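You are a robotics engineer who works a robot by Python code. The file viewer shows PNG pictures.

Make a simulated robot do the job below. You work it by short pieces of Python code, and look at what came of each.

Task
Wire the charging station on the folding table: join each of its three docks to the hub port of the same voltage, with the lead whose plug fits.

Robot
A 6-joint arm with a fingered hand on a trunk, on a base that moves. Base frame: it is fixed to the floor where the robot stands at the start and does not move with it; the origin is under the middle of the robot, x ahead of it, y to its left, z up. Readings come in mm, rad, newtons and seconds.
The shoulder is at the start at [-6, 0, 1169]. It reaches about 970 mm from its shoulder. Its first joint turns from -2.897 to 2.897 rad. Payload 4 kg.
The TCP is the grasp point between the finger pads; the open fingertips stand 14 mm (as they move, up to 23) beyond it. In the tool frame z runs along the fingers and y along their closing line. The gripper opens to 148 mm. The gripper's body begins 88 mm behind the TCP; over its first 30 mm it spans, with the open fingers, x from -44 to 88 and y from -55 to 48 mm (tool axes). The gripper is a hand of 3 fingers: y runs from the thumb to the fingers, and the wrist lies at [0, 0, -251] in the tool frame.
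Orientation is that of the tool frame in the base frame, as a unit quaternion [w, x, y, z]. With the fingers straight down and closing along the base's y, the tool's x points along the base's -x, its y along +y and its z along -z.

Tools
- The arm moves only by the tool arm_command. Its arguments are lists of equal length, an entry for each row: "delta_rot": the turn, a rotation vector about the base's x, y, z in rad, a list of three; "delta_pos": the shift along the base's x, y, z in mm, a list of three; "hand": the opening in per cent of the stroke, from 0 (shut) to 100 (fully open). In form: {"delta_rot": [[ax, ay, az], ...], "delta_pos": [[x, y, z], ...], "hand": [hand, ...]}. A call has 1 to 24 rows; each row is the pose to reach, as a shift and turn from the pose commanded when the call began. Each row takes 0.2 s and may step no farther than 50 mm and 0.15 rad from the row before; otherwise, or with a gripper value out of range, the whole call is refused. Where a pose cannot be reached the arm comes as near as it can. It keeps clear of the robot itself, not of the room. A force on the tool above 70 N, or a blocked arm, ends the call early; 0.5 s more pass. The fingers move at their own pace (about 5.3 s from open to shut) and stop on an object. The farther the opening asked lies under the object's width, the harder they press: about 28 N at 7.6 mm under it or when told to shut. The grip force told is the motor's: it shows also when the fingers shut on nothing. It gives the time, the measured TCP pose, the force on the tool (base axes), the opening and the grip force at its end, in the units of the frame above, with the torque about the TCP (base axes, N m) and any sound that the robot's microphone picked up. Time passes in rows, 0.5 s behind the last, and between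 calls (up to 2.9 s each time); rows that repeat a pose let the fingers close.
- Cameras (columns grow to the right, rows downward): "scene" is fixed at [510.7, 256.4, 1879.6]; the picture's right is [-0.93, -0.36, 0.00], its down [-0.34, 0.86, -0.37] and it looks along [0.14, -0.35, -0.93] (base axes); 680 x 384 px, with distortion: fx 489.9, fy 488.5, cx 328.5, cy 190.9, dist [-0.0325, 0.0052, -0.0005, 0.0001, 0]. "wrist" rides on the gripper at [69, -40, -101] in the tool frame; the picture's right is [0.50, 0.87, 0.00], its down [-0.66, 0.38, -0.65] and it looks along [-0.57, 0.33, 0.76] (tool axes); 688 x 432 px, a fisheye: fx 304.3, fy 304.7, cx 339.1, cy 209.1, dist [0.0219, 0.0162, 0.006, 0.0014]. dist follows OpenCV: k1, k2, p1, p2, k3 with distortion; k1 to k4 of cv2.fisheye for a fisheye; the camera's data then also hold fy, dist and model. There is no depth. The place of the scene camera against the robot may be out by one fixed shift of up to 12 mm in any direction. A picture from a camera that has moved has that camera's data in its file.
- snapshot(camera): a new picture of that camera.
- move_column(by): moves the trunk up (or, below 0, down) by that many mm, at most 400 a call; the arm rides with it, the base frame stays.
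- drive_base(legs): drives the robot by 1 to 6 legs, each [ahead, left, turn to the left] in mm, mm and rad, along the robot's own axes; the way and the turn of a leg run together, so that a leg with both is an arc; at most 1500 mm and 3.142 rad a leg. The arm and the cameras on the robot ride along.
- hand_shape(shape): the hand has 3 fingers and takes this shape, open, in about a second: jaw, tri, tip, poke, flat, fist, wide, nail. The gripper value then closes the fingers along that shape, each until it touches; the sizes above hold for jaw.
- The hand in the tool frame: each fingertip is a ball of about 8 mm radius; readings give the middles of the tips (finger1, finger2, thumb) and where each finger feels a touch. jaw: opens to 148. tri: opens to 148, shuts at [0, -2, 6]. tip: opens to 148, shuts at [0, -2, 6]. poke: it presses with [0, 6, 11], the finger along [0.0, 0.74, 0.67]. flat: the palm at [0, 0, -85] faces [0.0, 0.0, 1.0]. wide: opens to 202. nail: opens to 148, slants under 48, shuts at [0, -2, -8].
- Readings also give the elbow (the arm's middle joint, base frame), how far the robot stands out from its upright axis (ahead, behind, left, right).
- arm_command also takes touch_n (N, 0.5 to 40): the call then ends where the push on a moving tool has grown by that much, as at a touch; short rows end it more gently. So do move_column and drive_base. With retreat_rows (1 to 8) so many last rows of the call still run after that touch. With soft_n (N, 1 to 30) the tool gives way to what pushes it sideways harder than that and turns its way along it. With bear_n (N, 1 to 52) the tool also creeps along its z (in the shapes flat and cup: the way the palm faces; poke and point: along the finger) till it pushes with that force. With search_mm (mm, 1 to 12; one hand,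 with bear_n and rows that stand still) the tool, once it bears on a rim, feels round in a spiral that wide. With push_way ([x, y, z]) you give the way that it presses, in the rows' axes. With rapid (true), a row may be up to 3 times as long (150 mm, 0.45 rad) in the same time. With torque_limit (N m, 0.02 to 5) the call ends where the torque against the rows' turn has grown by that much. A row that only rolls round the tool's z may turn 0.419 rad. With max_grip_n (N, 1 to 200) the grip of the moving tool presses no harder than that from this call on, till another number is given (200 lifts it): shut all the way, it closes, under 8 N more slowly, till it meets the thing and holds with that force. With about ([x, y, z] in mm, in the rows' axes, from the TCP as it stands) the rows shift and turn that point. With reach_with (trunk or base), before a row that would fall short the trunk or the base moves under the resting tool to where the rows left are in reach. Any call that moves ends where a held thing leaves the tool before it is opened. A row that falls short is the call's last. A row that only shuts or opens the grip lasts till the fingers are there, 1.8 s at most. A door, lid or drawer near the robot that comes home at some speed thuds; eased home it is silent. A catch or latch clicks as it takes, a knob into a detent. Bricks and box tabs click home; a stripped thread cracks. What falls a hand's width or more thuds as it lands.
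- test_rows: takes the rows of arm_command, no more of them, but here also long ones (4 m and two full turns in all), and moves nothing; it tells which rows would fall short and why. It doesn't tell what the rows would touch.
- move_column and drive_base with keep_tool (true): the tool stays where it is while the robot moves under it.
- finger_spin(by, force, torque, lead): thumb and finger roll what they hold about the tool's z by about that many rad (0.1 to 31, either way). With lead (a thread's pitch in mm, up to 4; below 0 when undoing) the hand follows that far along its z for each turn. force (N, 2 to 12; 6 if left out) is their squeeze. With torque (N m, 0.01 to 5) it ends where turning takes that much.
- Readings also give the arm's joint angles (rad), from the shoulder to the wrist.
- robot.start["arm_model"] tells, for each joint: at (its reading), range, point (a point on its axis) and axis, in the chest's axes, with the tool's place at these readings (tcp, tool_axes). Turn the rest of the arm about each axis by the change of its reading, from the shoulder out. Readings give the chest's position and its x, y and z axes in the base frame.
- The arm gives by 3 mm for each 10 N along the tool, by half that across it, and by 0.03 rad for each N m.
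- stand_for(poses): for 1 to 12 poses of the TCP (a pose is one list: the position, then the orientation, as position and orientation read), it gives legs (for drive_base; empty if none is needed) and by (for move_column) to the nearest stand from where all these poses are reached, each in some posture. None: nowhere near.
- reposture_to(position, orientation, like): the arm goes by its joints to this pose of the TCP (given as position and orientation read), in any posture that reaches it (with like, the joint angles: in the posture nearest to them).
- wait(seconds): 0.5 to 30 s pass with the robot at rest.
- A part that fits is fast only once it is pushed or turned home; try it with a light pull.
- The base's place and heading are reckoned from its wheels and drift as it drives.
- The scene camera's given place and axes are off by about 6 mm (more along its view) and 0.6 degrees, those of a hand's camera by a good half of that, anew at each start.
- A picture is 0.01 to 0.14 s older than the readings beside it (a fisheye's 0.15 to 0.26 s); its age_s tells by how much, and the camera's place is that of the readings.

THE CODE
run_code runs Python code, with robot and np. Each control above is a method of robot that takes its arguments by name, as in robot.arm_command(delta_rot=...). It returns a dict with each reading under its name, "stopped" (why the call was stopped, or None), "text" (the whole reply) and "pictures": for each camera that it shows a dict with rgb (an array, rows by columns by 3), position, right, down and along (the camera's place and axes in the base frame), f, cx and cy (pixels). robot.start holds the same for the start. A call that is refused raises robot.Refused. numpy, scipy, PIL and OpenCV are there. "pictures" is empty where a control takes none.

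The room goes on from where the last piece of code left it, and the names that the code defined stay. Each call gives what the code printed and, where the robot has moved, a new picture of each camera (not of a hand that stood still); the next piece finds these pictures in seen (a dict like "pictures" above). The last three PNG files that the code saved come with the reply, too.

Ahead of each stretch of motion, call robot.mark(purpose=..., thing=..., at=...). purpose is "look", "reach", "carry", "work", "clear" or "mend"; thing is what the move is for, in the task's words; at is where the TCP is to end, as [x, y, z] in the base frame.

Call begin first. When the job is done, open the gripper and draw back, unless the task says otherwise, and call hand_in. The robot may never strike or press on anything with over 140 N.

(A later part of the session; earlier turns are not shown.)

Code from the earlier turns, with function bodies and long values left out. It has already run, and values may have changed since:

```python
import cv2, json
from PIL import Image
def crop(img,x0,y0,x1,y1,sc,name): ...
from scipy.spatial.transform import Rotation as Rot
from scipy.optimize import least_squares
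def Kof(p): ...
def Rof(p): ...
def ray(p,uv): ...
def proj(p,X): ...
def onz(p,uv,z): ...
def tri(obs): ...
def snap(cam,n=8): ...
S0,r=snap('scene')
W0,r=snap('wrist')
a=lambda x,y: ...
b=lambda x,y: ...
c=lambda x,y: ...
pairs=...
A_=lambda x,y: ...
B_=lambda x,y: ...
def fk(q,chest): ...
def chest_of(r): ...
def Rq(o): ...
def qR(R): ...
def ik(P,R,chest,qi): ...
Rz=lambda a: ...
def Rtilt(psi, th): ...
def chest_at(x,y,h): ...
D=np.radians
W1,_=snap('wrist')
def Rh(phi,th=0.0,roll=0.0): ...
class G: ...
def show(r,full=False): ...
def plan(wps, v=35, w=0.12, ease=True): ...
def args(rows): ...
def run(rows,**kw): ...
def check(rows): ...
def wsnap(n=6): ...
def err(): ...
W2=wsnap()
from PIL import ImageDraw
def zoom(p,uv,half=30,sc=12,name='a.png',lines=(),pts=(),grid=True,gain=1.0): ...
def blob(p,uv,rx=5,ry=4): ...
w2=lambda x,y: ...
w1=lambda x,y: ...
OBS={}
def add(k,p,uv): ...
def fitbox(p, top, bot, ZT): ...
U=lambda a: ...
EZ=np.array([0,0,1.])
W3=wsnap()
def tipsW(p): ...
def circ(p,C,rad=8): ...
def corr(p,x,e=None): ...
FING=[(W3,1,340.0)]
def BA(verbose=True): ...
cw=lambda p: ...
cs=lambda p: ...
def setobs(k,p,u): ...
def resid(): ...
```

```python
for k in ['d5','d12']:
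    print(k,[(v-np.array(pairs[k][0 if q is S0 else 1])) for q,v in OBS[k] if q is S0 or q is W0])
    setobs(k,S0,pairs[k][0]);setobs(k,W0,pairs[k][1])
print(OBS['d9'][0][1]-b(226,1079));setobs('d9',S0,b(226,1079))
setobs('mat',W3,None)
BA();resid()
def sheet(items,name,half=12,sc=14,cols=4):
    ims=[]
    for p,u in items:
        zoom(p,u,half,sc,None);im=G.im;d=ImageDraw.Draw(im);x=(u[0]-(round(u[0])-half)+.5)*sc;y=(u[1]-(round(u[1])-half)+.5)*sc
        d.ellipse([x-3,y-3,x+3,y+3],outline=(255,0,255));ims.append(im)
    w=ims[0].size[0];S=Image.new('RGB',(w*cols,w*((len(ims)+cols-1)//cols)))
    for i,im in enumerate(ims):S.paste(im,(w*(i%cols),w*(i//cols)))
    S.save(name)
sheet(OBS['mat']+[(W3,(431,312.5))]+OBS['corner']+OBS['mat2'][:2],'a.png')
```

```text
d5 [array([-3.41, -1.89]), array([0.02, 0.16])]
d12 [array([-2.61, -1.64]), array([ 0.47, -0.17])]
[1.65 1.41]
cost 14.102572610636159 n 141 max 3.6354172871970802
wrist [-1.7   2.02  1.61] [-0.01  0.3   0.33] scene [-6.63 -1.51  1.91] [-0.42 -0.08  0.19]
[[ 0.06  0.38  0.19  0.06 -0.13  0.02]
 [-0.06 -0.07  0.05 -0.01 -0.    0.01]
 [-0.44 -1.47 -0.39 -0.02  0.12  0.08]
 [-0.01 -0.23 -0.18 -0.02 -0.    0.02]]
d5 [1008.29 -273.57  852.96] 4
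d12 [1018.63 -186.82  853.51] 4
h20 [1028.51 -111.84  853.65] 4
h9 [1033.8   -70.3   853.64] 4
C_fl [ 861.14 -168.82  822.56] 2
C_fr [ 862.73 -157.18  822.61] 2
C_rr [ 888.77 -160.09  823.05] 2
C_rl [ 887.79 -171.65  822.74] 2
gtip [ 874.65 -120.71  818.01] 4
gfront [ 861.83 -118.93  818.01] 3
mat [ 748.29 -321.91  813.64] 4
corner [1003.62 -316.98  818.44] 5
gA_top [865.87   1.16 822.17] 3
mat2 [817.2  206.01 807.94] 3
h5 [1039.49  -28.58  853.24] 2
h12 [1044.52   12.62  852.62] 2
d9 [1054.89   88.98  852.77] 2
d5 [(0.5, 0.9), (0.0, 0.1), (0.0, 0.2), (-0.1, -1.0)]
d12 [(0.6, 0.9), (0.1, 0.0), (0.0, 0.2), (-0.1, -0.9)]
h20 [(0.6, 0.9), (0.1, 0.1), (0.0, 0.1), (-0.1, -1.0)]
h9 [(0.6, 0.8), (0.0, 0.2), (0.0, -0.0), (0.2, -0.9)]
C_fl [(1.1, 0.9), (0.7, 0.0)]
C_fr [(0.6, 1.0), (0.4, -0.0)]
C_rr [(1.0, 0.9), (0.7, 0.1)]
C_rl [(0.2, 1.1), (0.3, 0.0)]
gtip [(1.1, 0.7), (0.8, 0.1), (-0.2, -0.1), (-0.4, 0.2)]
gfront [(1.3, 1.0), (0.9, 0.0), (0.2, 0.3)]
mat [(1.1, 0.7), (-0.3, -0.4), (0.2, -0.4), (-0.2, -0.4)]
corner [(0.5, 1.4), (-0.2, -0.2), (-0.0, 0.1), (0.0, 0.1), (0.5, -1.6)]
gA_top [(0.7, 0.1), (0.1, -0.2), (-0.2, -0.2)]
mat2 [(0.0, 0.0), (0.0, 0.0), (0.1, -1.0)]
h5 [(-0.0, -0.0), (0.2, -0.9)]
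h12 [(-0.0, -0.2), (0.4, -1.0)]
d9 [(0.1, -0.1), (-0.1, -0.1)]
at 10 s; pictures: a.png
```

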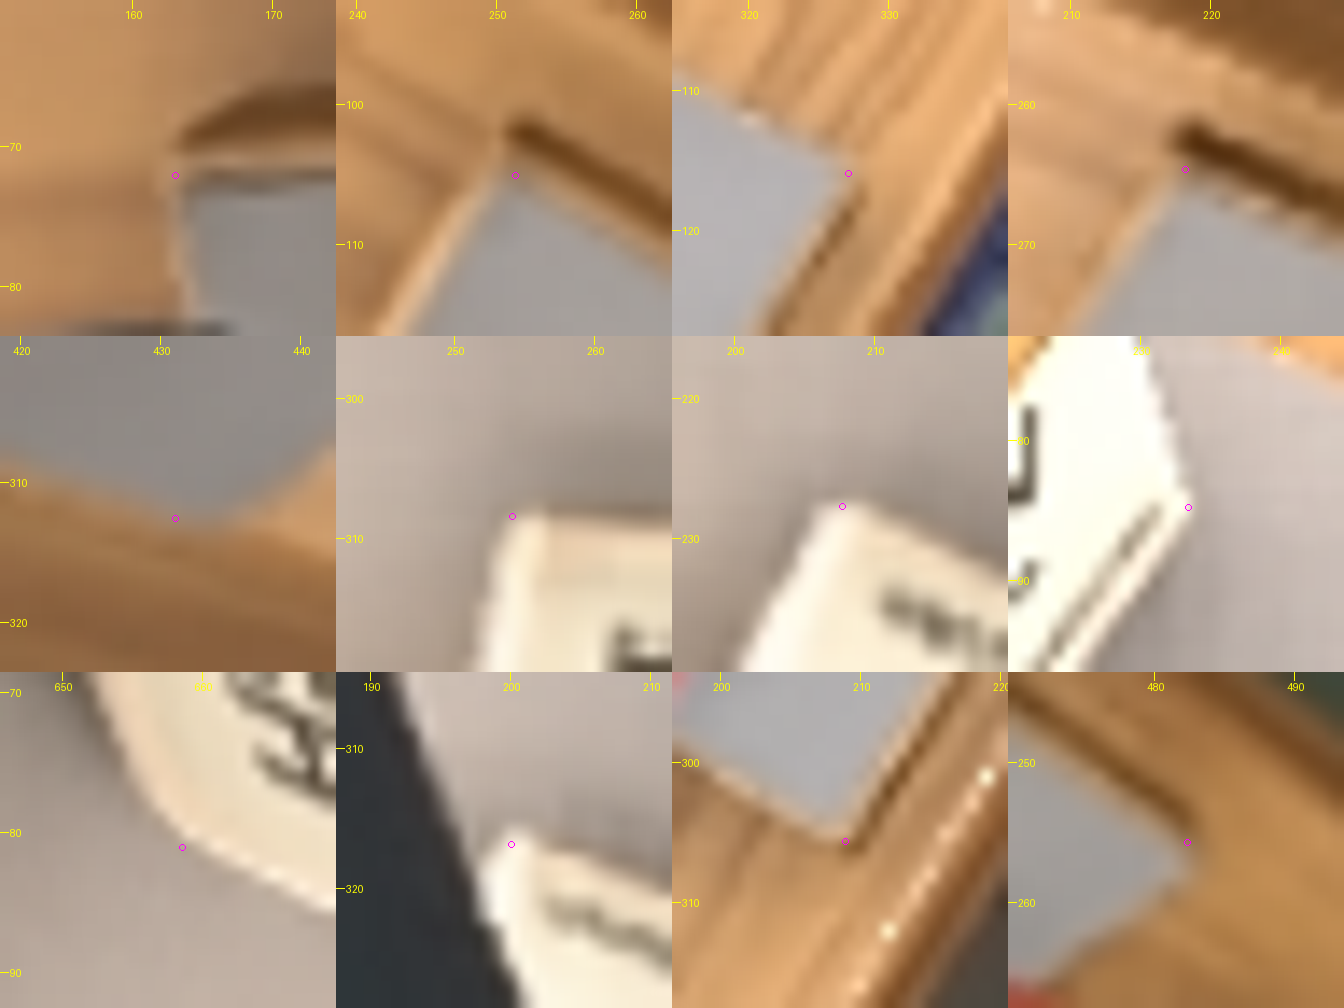

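```python
ZT=813.0
cC=np.array([875.1,-164.6,ZT]); psC=D(173.8)
phi=psC-D(210); tgt=cC-U(psC-D(90))*4.4
rows=plan([(tgt+EZ*27,Rh(phi),26),(tgt+EZ*18,Rh(phi),26)],v=5)+[(tgt+EZ*z,Rh(phi),26) for z in np.arange(16.5,8,-1.5)]
r=run(rows,touch_n=2.5);show(r)
W4=wsnap()
```

```text
STOPPED: stopped in row 9: the force on the tool changed by as much as was asked; the commanded pose now lies on the row's line, as far along as the tool got
time: 12.0
position: [873.9, -170.2, 827.5]
orientation: [-0.001, 0.999, -0.053, 0.001]
wrist_force: [-0.7, 0.0, 0.5]
torque: [-0.01, 0.0, 0.0]
grip_width: 38.3
gripper_force: 0.0
fingertips: [[23.9, 14.0, 5.8], [-23.8, 13.4, 5.7], [-0.8, -27.0, 5.9]]
joint angles: [0.398, 0.932, 0.0, 1.55, 0.051, 0.599, 1.241]
joints allow a turn about the tool's z of: [1.745, -4.189]
chest position: [326.2, 49.3, 1171.8]
stopped in row 9: the force on the tool changed by as much as was asked; the commanded pose now lies on the row's line, as far along as the tool got
at 12 s; pictures: scene, wrist
```

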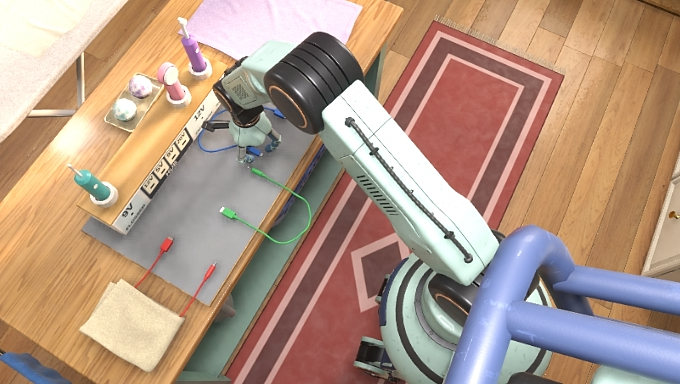

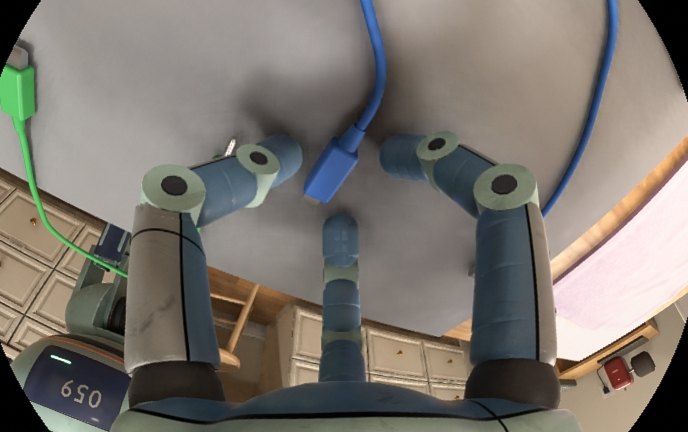

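```python
def grip(h,n=1,**kw):
    r=run([(G.P,G.R,h)]*n,**kw);return r
def rest(t=0.5):
    G.r=robot.wait(seconds=t);return G.r
r=grip(0,2,max_grip_n=12);show(r)
W5=wsnap();zoom(W5,(340,175),(70,75),7,'a.png',lines=[circ(cw(W5),C) for C in []])
```

```text
time: 13.6
position: [873.9, -169.7, 827.5]
orientation: [-0.001, 0.999, -0.053, 0.001]
wrist_force: [0.0, 0.4, 1.3]
mean force: [0.23, 0.39, 0.73]
torque: [0.01, -0.04, -0.01]
grip_width: 16.1
gripper_force: 8.3
fingertips: [[10.2, 8.4, 3.9], [-13.0, 10.2, 5.2], [0.1, -15.4, 6.8]]
touch: [[9.0, 1.4, 3.2], [-10.0, 5.5, 6.3], [1.6, -9.9, 7.0]]
joint angles: [0.398, 0.93, 0.0, 1.55, 0.051, 0.597, 1.241]
joints allow a turn about the tool's z of: [1.745, -4.189]
chest position: [326.2, 49.3, 1171.8]
at 14 s; pictures: scene, wrist, a.png
```

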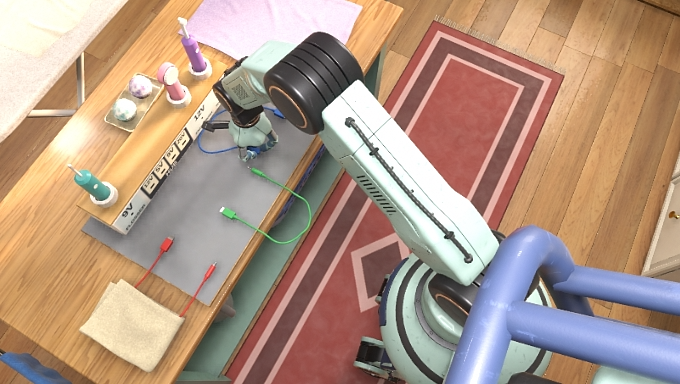

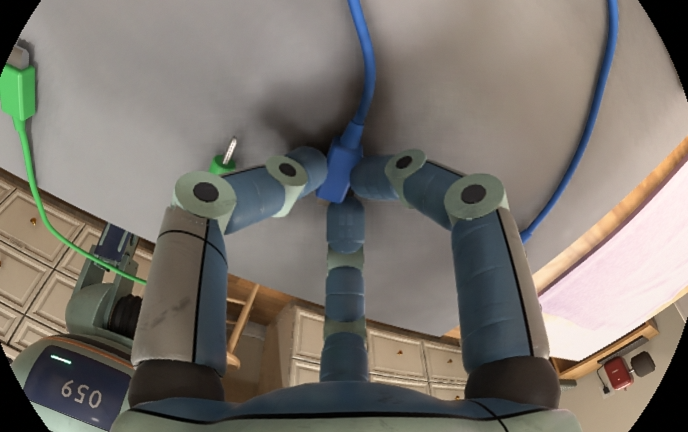

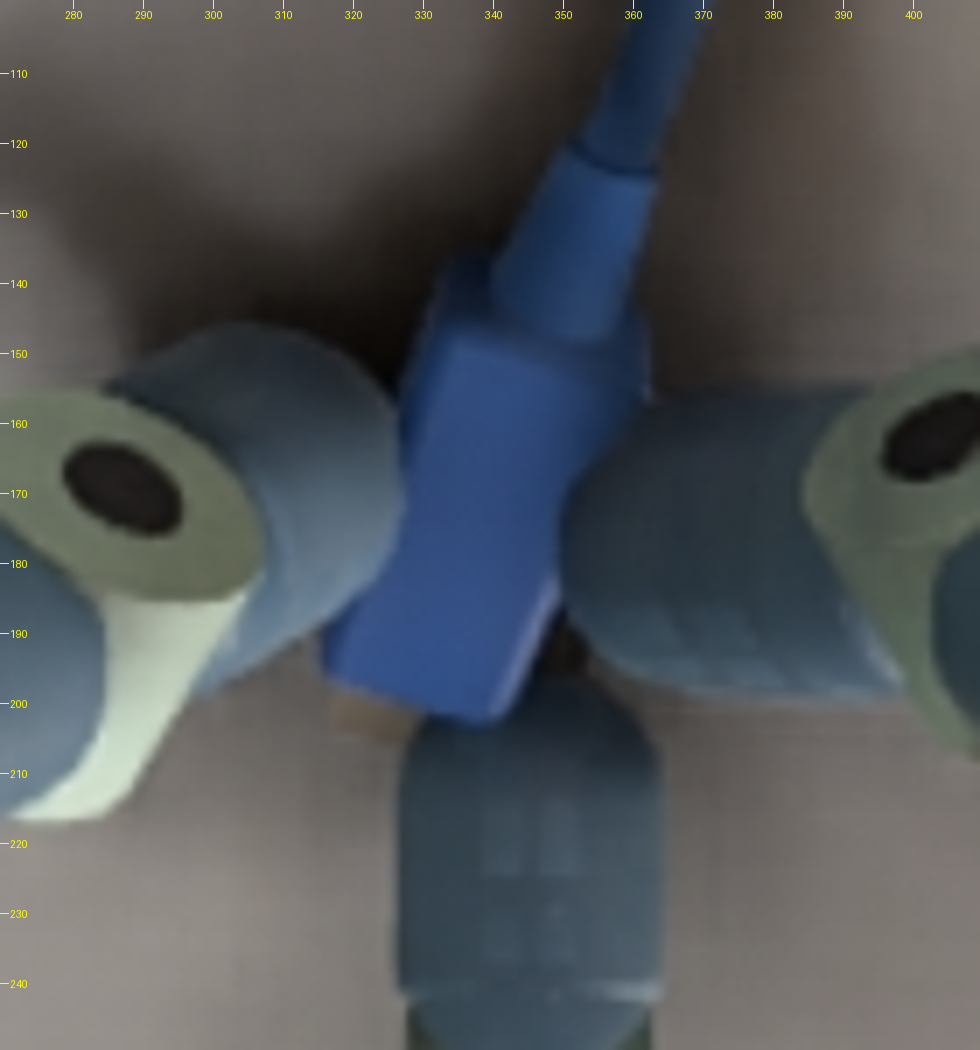

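```python
P0=G.P.copy(); ph0=phi
robot.mark(purpose="carry",thing="blue lead's dock plug",at=[900,-228,827.5])
wps=[(P0+EZ*8,Rh(ph0),0),(P0+EZ*16+[-3,-1,0],Rh(ph0+D(7)),0)]
rows=plan(wps,v=8.5);G0=(G.P,G.R);G.P,G.R=rows[-1][:2]
rows+=plan([([858,-182,848],Rh(ph0+D(45)),0),([860,-205,848],Rh(ph0+D(85)),0),([878,-223,846],Rh(ph0+D(125)),0),([900,-228,838],Rh(ph0+D(165)),0)],w=0.14);G.P,G.R=G0
r=run(rows);show(r)
```

```text
time: 18.6
position: [900.1, -227.1, 839.5]
orientation: [0.0, 0.184, 0.983, 0.0]
wrist_force: [-0.2, 0.8, 0.0]
torque: [0.04, -0.02, -0.01]
grip_width: 18.0
gripper_force: 8.3
fingertips: [[11.0, 7.1, 3.7], [-14.3, 8.6, 4.8], [0.1, -15.4, 6.8]]
touch: [[9.8, 1.2, 4.2], [-10.1, 4.3, 6.2], [1.2, -9.7, 6.0]]
joint angles: [0.468, 1.007, 0.0, 1.326, 0.045, 0.745, -1.7]
joints allow a turn about the tool's z of: [4.712, -1.222]
chest position: [326.2, 49.3, 1171.8]
at 19 s; pictures: scene, wrist
```

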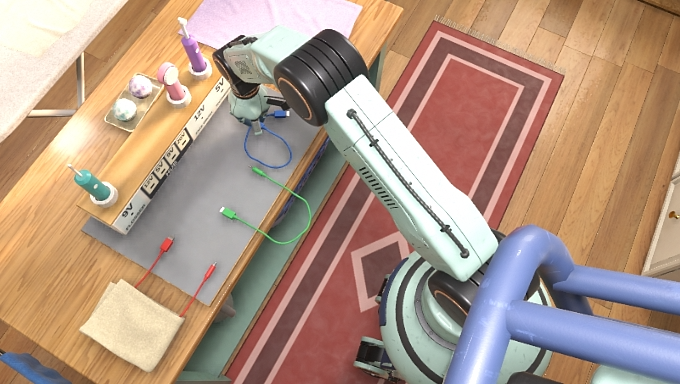

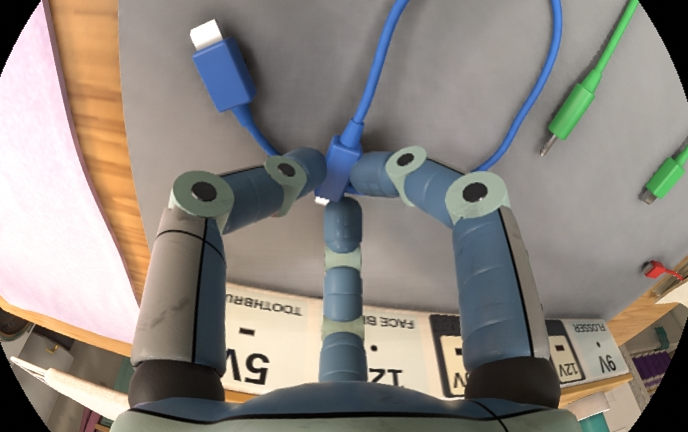

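```python
rest();W6=wsnap();S6,_=snap('scene')
def ortho(p,x0,x1,y0,y1,z,sc=4,name='a.png',pts=(),lines=()):
    xs=np.arange(x1,x0,-1/sc);ys=np.arange(y1,y0,-1/sc);YY,XX=np.meshgrid(ys,xs)
    uv=proj(p,np.c_[XX.ravel(),YY.ravel(),np.full(XX.size,z)]).astype(np.float32).reshape(*XX.shape,2)
    im=Image.fromarray(cv2.remap(p['rgb'],uv[...,0],uv[...,1],cv2.INTER_CUBIC));d=ImageDraw.Draw(im)
    T=lambda X:((y1-X[1])*sc,(x1-X[0])*sc); st=20 if sc<8 else 10
    for x in range(int(x0//st+1)*st,int(x1),st):
        d.text((2,T((x,0))[1]-5),str(x),fill=(255,255,0))
        for y in range(int(y0//st+1)*st,int(y1),st): u=T((x,y));d.ellipse([u[0]-1,u[1]-1,u[0]+1,u[1]+1],fill=(255,255,0))
    for y in range(int(y0//st+1)*st,int(y1),st): d.text((T((0,y))[0]-10,2),str(y),fill=(255,255,0))
    for X in pts: u=T(X);d.ellipse([u[0]-8*sc,u[1]-8*sc,u[0]+8*sc,u[1]+8*sc],outline=(255,0,255))
    for L in lines: d.line([T(X) for X in L],fill=(255,0,255))
    im.save(name)
    return lambda u,v:np.array([x1-v/sc,y1-u/sc,z])
ortho(cw(W6),780,1020,-340,-80,ZT+3,4,'a.png',pts=tipsW(W6))
ortho(cs(S6),740,1020,-340,-60,ZT+3,3,'b.png',pts=tipsW(W6))
for k,rx in [('d5',11),('d12',6),('h20',9),('d9',5),('h12',7)]:
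    u=proj(cw(W6),G.X[k]);print(k,u)
zoom(W6,(420,345),(200,30),4,'c.png',pts=[G.X[k] for k in ['d5','d12','h20','h12','d9']])
```

```text
d5 [246.17 331.5 ]
d12 [373.97 348.59]
h20 [462.42 352.26]
d9 [596.39 344.72]
h12 [558.45 347.66]
at 19 s; pictures: scene, wrist, a.png, b.png, c.png
```

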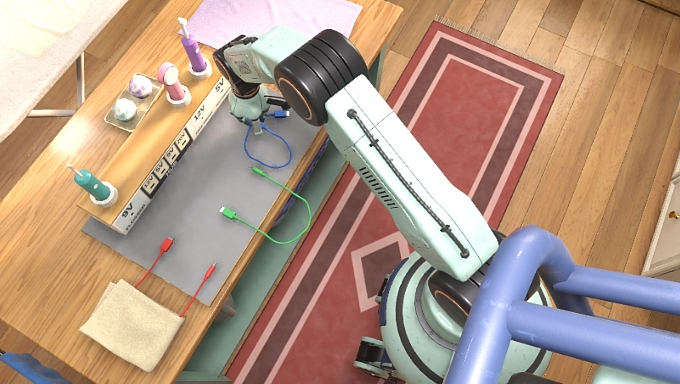

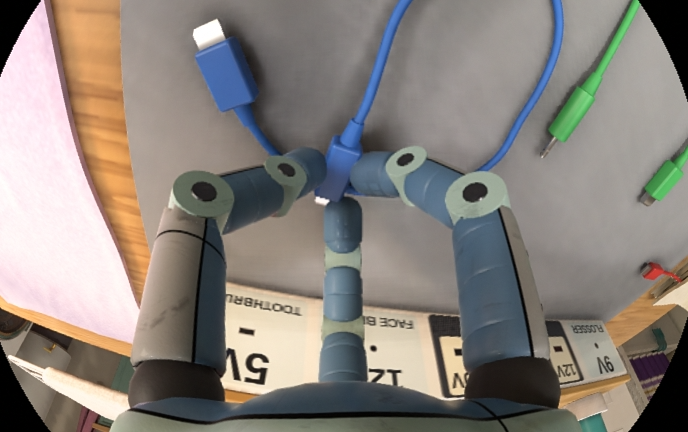

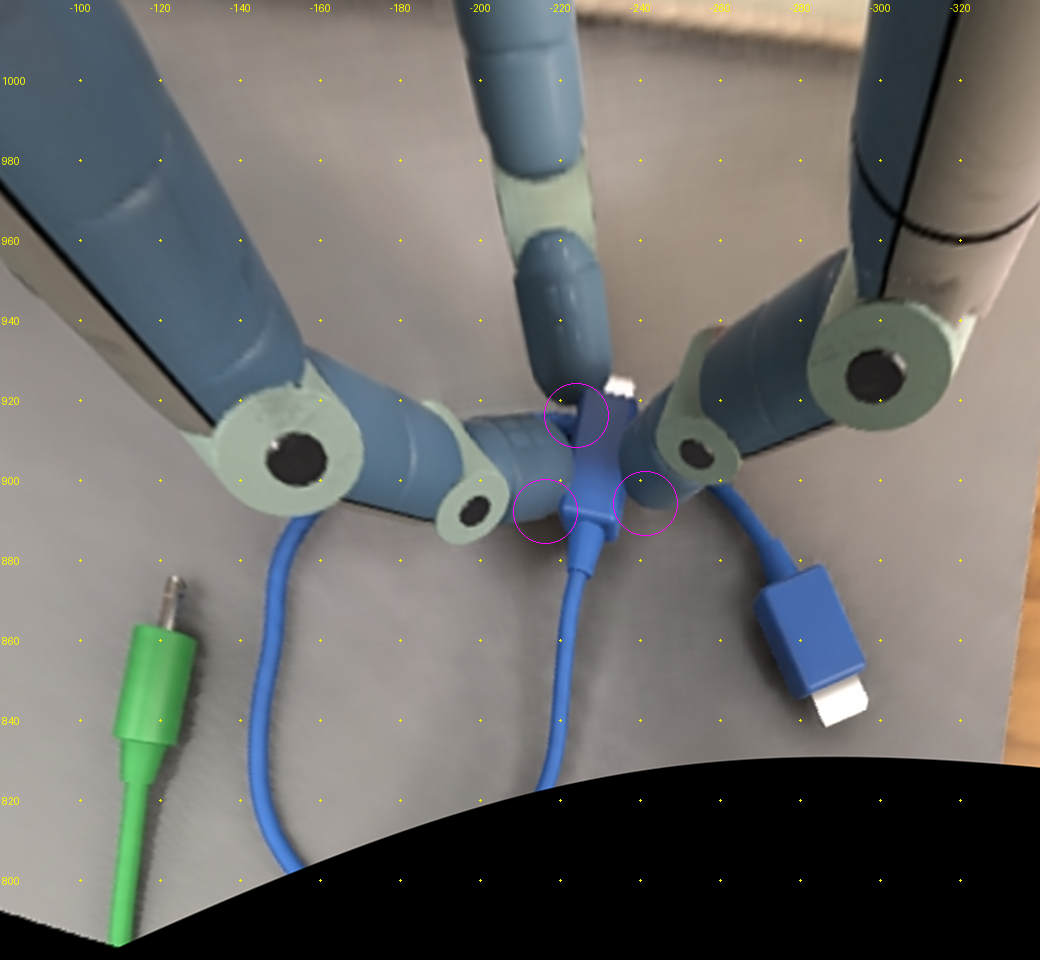

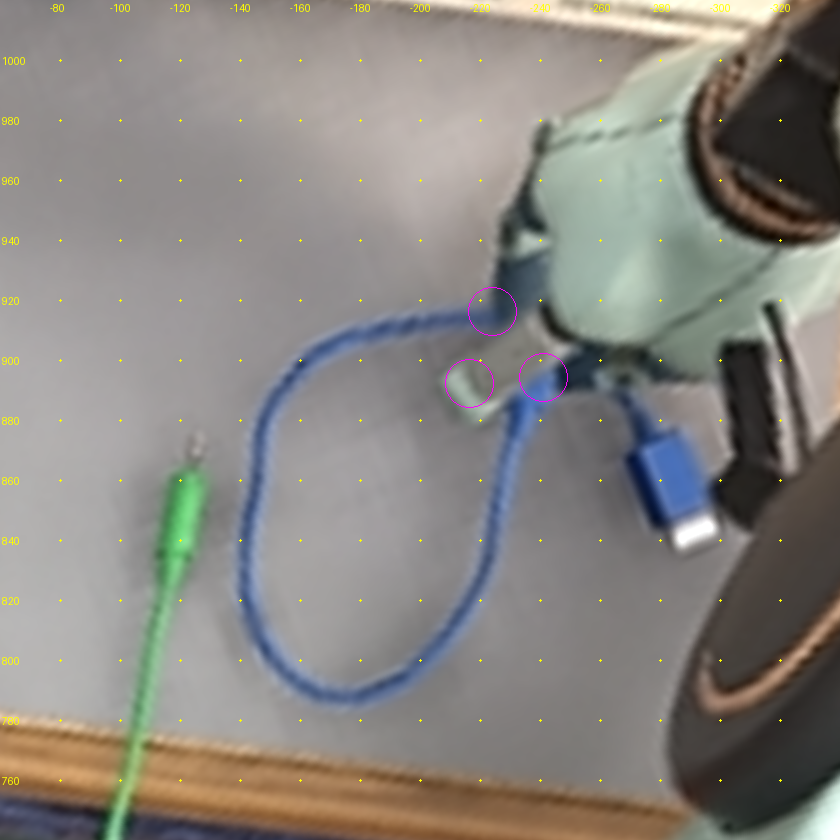

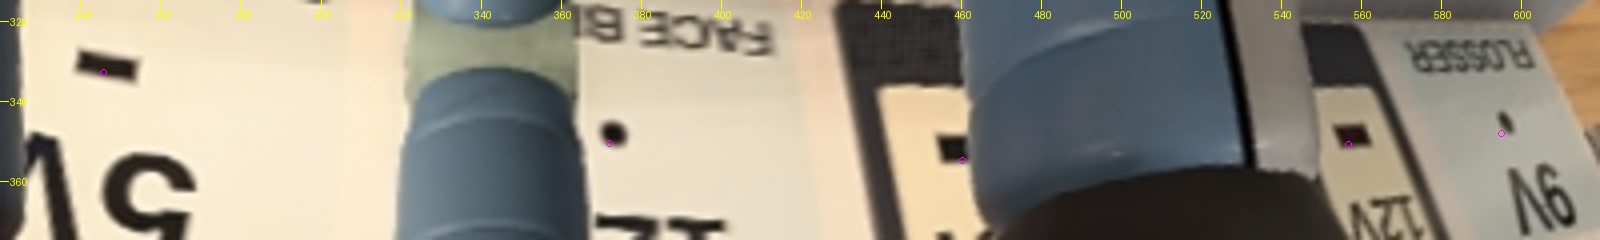

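```python
for k,u,rx,ry in [('d5',(247,331),11,7),('d12',(373,348),5,5),('h12',(557.5,348.4),6,5),('d9',(596,345.5),4,5)]:
    setobs(k,W6,blob(W6,u,rx,ry));print(k,OBS[k][-1][1])
R=G.R
robot.mark(purpose="carry",thing="blue lead's dock plug",at=[864,-214,827.5])
r=run(plan([([868,-215,835],R,0),([864,-214,827.6],R,0)],v=9))
show(r)
robot.mark(purpose="clear",thing="blue lead's dock plug",at=[864,-214,850])
r=grip(25);show(r)
```

```text
d5 [246.27 331.06]
d12 [372.97 348.01]
h12 [557.63 348.45]
d9 [595.93 345.06]
time: 20.4
position: [864.4, -213.4, 827.0]
orientation: [0.001, 0.184, 0.983, 0.0]
wrist_force: [0.7, -0.9, -0.5]
torque: [-0.02, -0.01, 0.0]
grip_width: 18.0
gripper_force: 8.5
fingertips: [[11.0, 7.1, 3.7], [-14.3, 8.6, 4.8], [0.1, -15.4, 6.8]]
touch: [[10.0, 0.3, 3.6], [-10.4, 4.2, 6.6], [1.0, -9.8, 5.5]]
joint angles: [0.475, 0.951, 0.0, 1.503, 0.054, 0.625, -1.716]
joints allow a turn about the tool's z of: [4.712, -1.222]
chest position: [326.4, 49.2, 1171.8]
time: 21.5
position: [864.3, -213.2, 827.1]
orientation: [0.0, 0.184, 0.983, 0.0]
wrist_force: [0.3, 0.4, 0.2]
mean force: [0.1, -0.03, 0.09]
torque: [0.03, 0.01, -0.01]
grip_width: 37.3
gripper_force: 0.0
fingertips: [[22.2, 13.3, 6.0], [-23.0, 12.8, 6.0], [0.1, -27.2, 5.0]]
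joint angles: [0.475, 0.953, 0.0, 1.503, 0.052, 0.625, -1.716]
joints allow a turn about the tool's z of: [4.712, -1.222]
chest position: [326.3, 49.3, 1171.8]
at 21 s; pictures: scene, wrist
```

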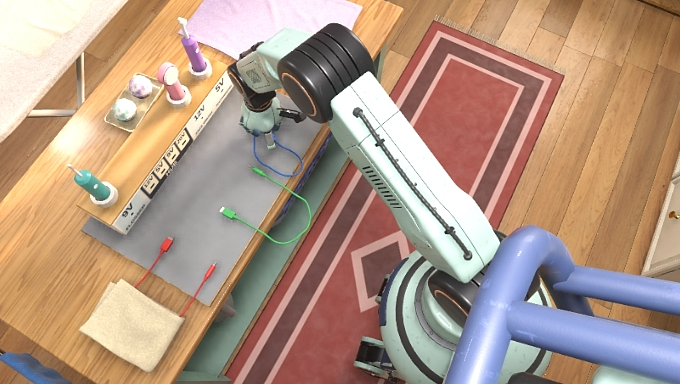

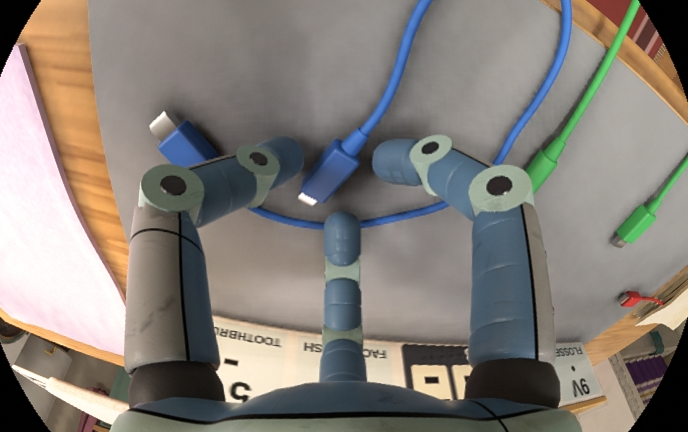

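```python
q=onz(cw(W6),np.array([(194,53),(224,39),(251,98),(218,111)]),ZT+9.2);print(q,q.mean(0));d=q[0]+q[1]-q[2]-q[3];print(np.degrees(np.arctan2(d[1],d[0])))
cA=np.array([*q.mean(0)[:2],ZT]);psA=np.arctan2(d[1],d[0])%(2*np.pi)
phi=psA-D(210);tgt=cA-U(psA-D(90))*4.5
def multi(*segs):
    G0=(G.P,G.R,G.h);rows=[]
    for wps,kw in segs:
        rows+=plan(wps,**kw);G.P,G.R,G.h=rows[-1]
    G.P,G.R,G.h=G0;return rows
rows=multi(([(G.P+EZ*20,G.R,25)],dict(v=11)),([(G.P+[0,-12,30],Rh(D(105)),27),(tgt+EZ*40,Rh(phi+D(15)),29),(tgt+EZ*31,Rh(phi),29)],dict(w=.14)))
robot.mark(purpose="reach",thing="blue lead's hub plug",at=(tgt+EZ*14.5).tolist())
r=run(rows);rest();show(G.r);err()
W7=wsnap()
def boxl(c,ps,L,W,z):
    f=U(ps);l=U(ps+np.pi/2);c=np.array([c[0],c[1],z]);return np.array([c+f*L/2*a_+l*W/2*b_ for a_,b_ in [(1,1),(1,-1),(-1,-1),(-1,1),(1,1)]])
o=ortho(cw(W7),820,900,-330,-230,ZT+9.2,10,'a.png',pts=tipsW(W7),lines=[boxl(cA,psA,27,16,ZT+9)])
```

```text
[[ 851.33 -293.68  822.2 ]
 [ 845.47 -281.1   822.2 ]
 [ 869.1  -269.82  822.2 ]
 [ 876.03 -284.28  822.2 ]] [ 860.48 -282.22  822.2 ]
-156.83917245661016
time: 26.2
position: [860.1, -286.0, 845.8]
orientation: [0.002, 0.98, 0.2, -0.003]
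wrist_force: [-0.3, 0.0, 1.0]
mean force: [0.01, -0.12, 0.09]
torque: [-0.02, -0.05, 0.01]
grip_width: 42.6
gripper_force: 0.1
fingertips: [[25.9, 15.3, 6.2], [-24.5, 14.4, 6.3], [-0.1, -29.0, 6.4]]
joint angles: [0.579, 0.99, 0.0, 1.349, 0.047, 0.747, 0.553]
chest position: [326.3, 49.3, 1171.8]
err pos [-2.15  0.36  1.8 ] rot deg [-0.29  0.29 -0.09]
at 26 s; pictures: scene, wrist, a.png
```

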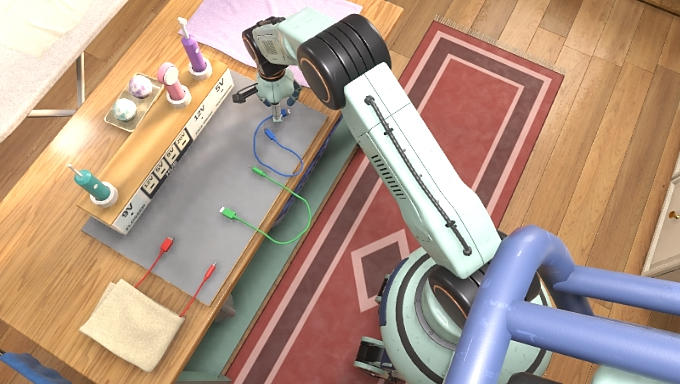

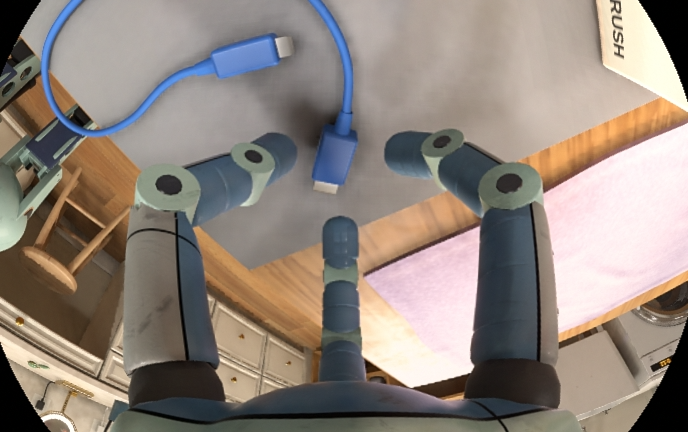

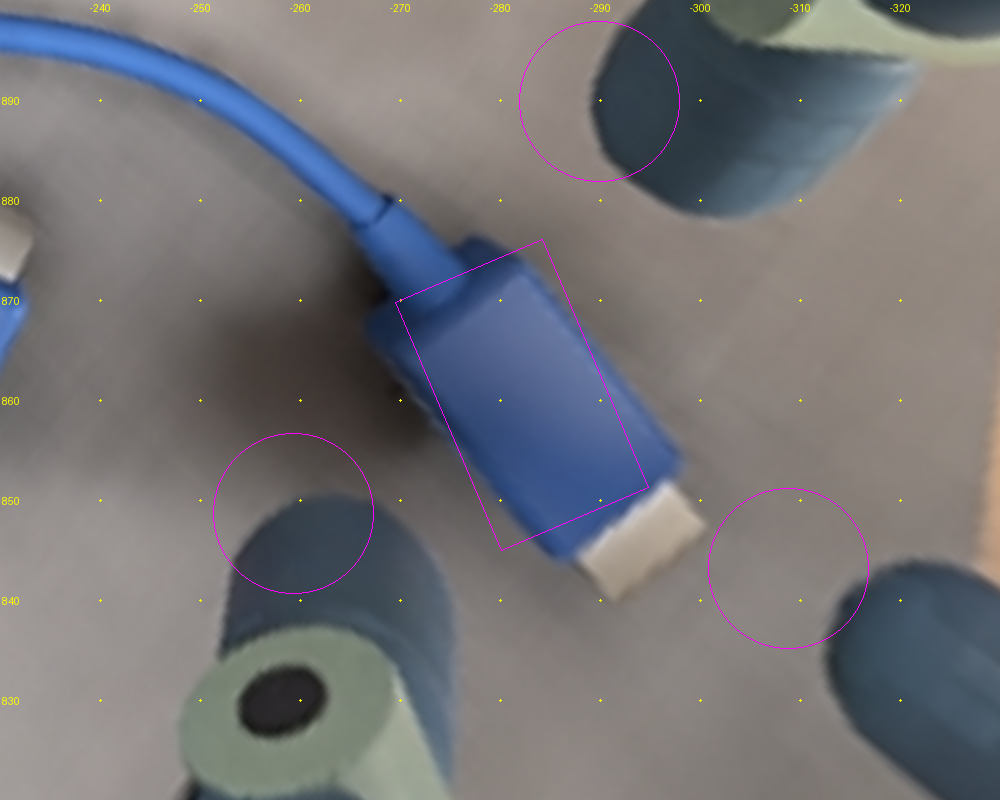

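```python
def sync(): G.P=np.array(G.r['position']);G.R=Rq(G.r['orientation'])
sync()
cA=np.array([858.5,-283.7,ZT]);psA=D(217);phi=psA-D(210);tgt=cA-U(psA-D(90))*4.5
rows=plan([(tgt+EZ*23,Rh(phi),29),(tgt+EZ*17,Rh(phi),29)],v=5)+[(tgt+EZ*z,Rh(phi),29) for z in np.arange(15.5,10,-1.5)]
r=run(rows,touch_n=2.5);show(r)
r=grip(0,2,max_grip_n=12);show(r)
```

```text
STOPPED: stopped in row 7: the force on the tool changed by as much as was asked; the commanded pose now lies on the row's line, as far along as the tool got
time: 28.0
position: [862.8, -287.2, 827.0]
orientation: [0.0, 0.949, 0.316, 0.001]
wrist_force: [-0.2, 0.5, -0.2]
torque: [-0.01, 0.01, 0.01]
grip_width: 42.9
gripper_force: 0.0
fingertips: [[25.9, 15.3, 6.2], [-24.9, 15.4, 5.9], [-0.6, -30.6, 6.6]]
joint angles: [0.581, 1.03, 0.0, 1.328, 0.056, 0.728, 0.304]
joints allow a turn about the tool's z of: [2.618, -3.316]
chest position: [326.2, 49.3, 1171.8]
stopped in row 7: the force on the tool changed by as much as was asked; the commanded pose now lies on the row's line, as far along as the tool got
time: 29.9
position: [862.9, -287.2, 827.0]
orientation: [0.0, 0.949, 0.316, 0.001]
wrist_force: [0.2, -0.7, 0.2]
mean force: [-0.14, 0.01, 0.52]
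torque: [-0.03, 0.0, 0.0]
grip_width: 21.5
gripper_force: 11.8
fingertips: [[9.6, 7.9, 3.0], [-11.6, 10.5, 3.7], [0.0, -18.4, 5.9]]
touch: [[6.1, 2.4, 4.3], [-9.8, 5.6, 5.0], [0.8, -14.0, 5.9]]
joint angles: [0.581, 1.03, 0.0, 1.328, 0.058, 0.728, 0.304]
joints allow a turn about the tool's z of: [2.618, -3.316]
chest position: [326.3, 49.3, 1171.8]
at 30 s; pictures: scene, wrist
```

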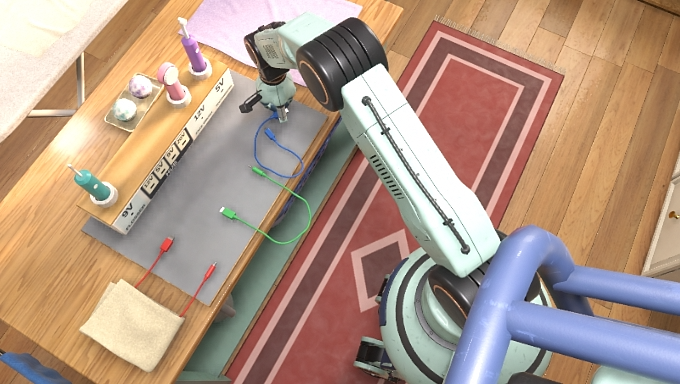

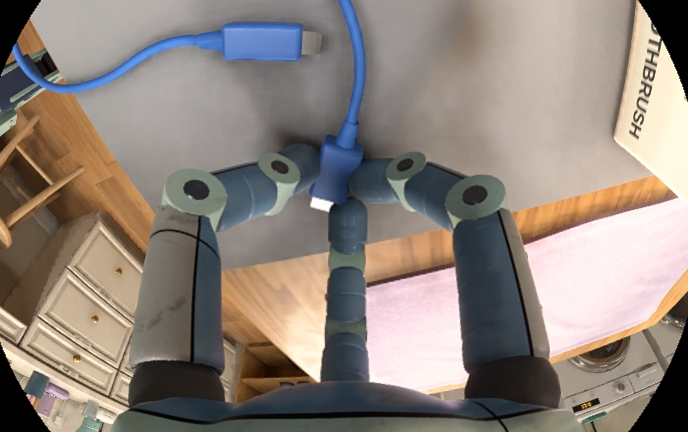

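```python
P0=G.P.copy(); ph0=phi
robot.mark(purpose="carry",thing="blue lead's hub plug",at=[953,-150,827.3])
rows=multi(([(P0+EZ*8,Rh(ph0),0),(P0+EZ*16+[3,0,0],Rh(ph0+D(7)),0)],dict(v=8.5)),
 ([([895,-278,850],Rh(ph0+D(35)),0),([930,-245,850],Rh(ph0+D(70)),0),([950,-195,846],Rh(ph0+D(102)),0),([953,-150,835],Rh(ph0+D(130)),0)],dict(w=.13)))
r=run(rows);show(r)
```

```text
time: 34.2
position: [952.0, -149.7, 834.8]
orientation: [-0.003, 0.111, 0.994, -0.002]
wrist_force: [-0.1, 0.3, 0.0]
torque: [-0.03, 0.0, -0.05]
grip_width: 20.4
gripper_force: 12.2
fingertips: [[10.2, 6.5, 3.0], [-13.1, 8.0, 4.7], [-0.2, -19.7, 6.4]]
touch: [[9.6, 1.1, 5.2], [-11.0, 3.8, 5.1], [1.3, -14.4, 5.6]]
joint angles: [0.316, 1.058, 0.0, 1.213, 0.021, 0.812, -1.679]
joints allow a turn about the tool's z of: [4.712, -1.222]
chest position: [326.3, 49.3, 1171.8]
at 34 s; pictures: scene, wrist
```

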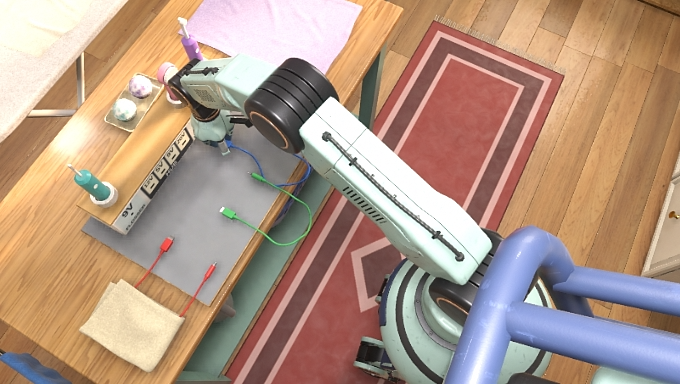

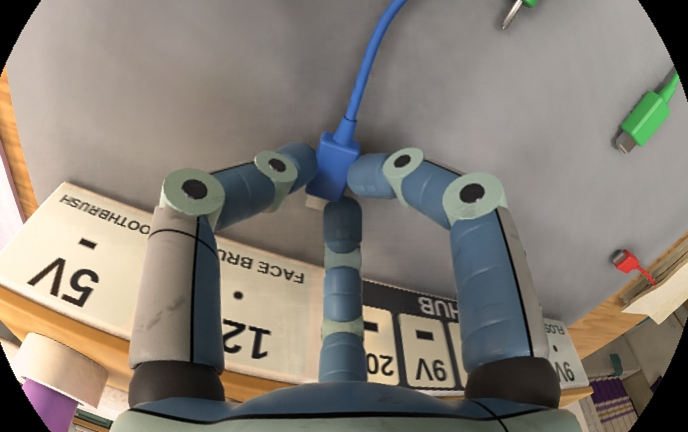

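```python
rest();W8=wsnap();S8,_=snap('scene')
ortho(cs(S8),680,1020,-340,-20,ZT+3,3,'b.png',pts=tipsW(W8))
for k,u,rx,ry in [('d5',(88,243),13,9),('d12',(238,295),8,8),('h9',(424,335),13,8),('d9',(555,348),5,6)]:
    setobs(k,W8,blob(W8,u,rx,ry));print(k,OBS[k][-1][1])
zoom(S8,(275,165),45,10,'a.png')
```

```text
d5 [ 85.69 242.99]
d12 [236.21 295.5 ]
h9 [422.16 336.07]
d9 [551.53 349.62]
at 35 s; pictures: scene, wrist, b.png, a.png
```

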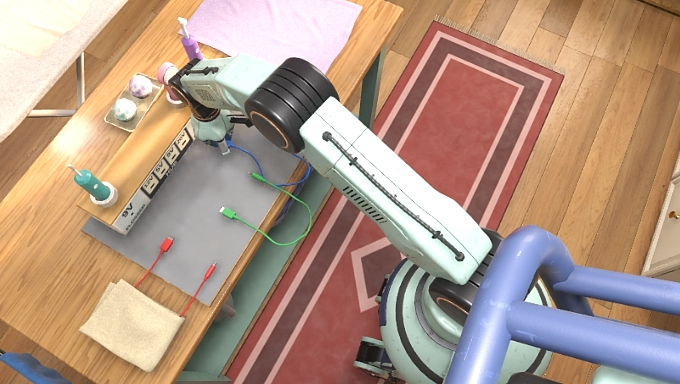

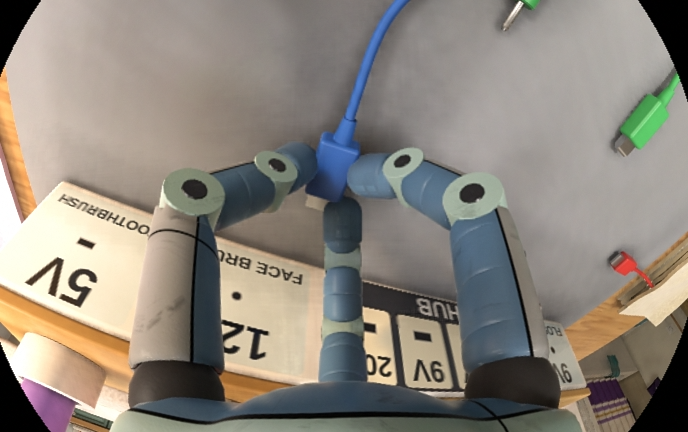

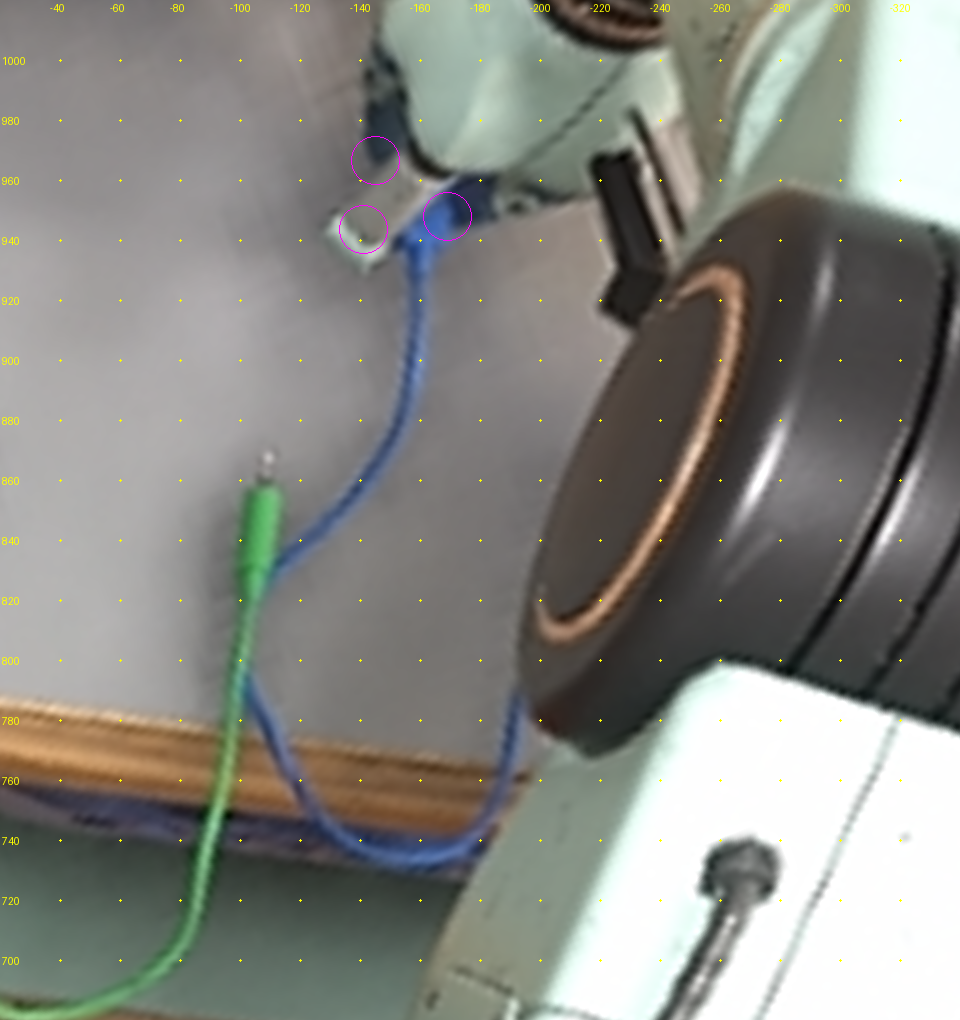

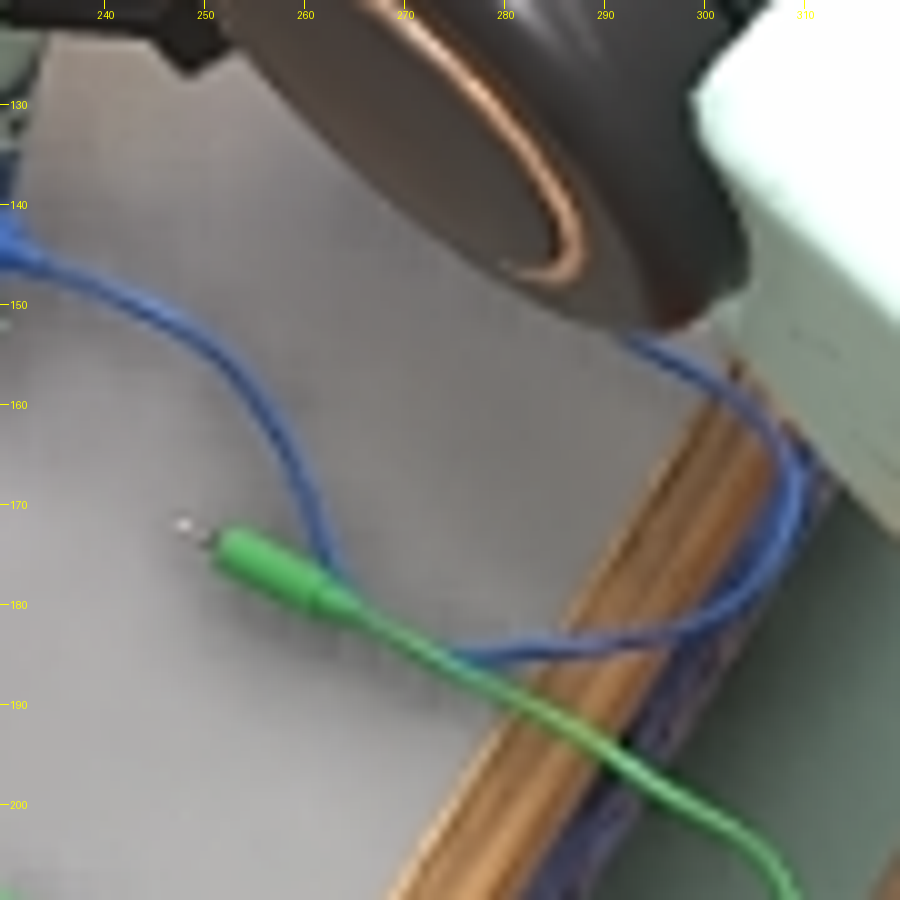

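```python
sync();R=Rh(ph0+D(130))
r=run(plan([([955,-151,827.5],R,0)],v=5))
robot.mark(purpose="clear",thing="blue lead's hub plug",at=[950,-153,855])
r=grip(28);show(r)
rows=multi(([(G.P+EZ*20,R,28)],dict(v=11)))
r=run(rows)
W9=wsnap(2)
BA()
```

```text
time: 36.6
position: [957.5, -151.7, 827.9]
orientation: [0.0, 0.112, 0.994, 0.0]
wrist_force: [-0.4, 0.0, -0.1]
mean force: [0.34, -0.01, -0.07]
torque: [-0.01, 0.0, 0.0]
grip_width: 43.1
gripper_force: 0.1
fingertips: [[24.2, 14.5, 4.3], [-23.6, 14.9, 5.4], [0.4, -28.6, 6.5]]
joint angles: [0.319, 1.077, 0.0, 1.197, 0.03, 0.801, -1.684]
joints allow a turn about the tool's z of: [4.712, -1.222]
chest position: [326.3, 49.3, 1171.8]
cost 18.17608880324631 n 169 max 3.402345856984945
wrist [-1.91  1.13  1.43] [0.01 0.34 0.17] scene [-5.77 -0.43 -2.87] [-0.41 -0.09  0.03]
[[ 0.26  0.38  0.08  0.06 -0.08  0.03]
 [-0.13 -0.07  0.12  0.01 -0.01  0.  ]
 [-2.19 -2.38 -0.34 -0.02  0.12  0.06]
 [ 0.03  0.31 -0.12  0.01  0.02  0.02]
 [-0.09 -0.39  0.35 -0.05 -0.03 -0.01]
 [-0.03 -0.18 -0.45 -0.02 -0.01  0.01]]
d5 [1010.72 -273.56  850.51] 6
d12 [1021.05 -185.95  850.88] 6
h20 [1029.81 -110.6   851.59] 4
h9 [1035.11  -68.83  851.35] 5
C_fl [ 861.15 -168.55  820.7 ] 2
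C_fr [ 862.7  -156.82  820.74] 2
C_rr [ 888.97 -159.69  821.12] 2
C_rl [ 888.01 -171.36  820.81] 2
gtip [ 874.65 -120.02  816.11] 4
gfront [ 861.69 -118.24  816.1 ] 3
mat [ 747.86 -322.38  812.82] 4
corner [1005.04 -317.11  816.73] 5
gA_top [865.66   2.55 820.79] 3
mat2 [816.66 208.25 805.32] 3
h5 [1040.72  -26.99  851.1 ] 2
h12 [1045.45   14.41  851.3 ] 3
d9 [1055.52   91.29  851.17] 4
at 37 s; pictures: scene, wrist
```

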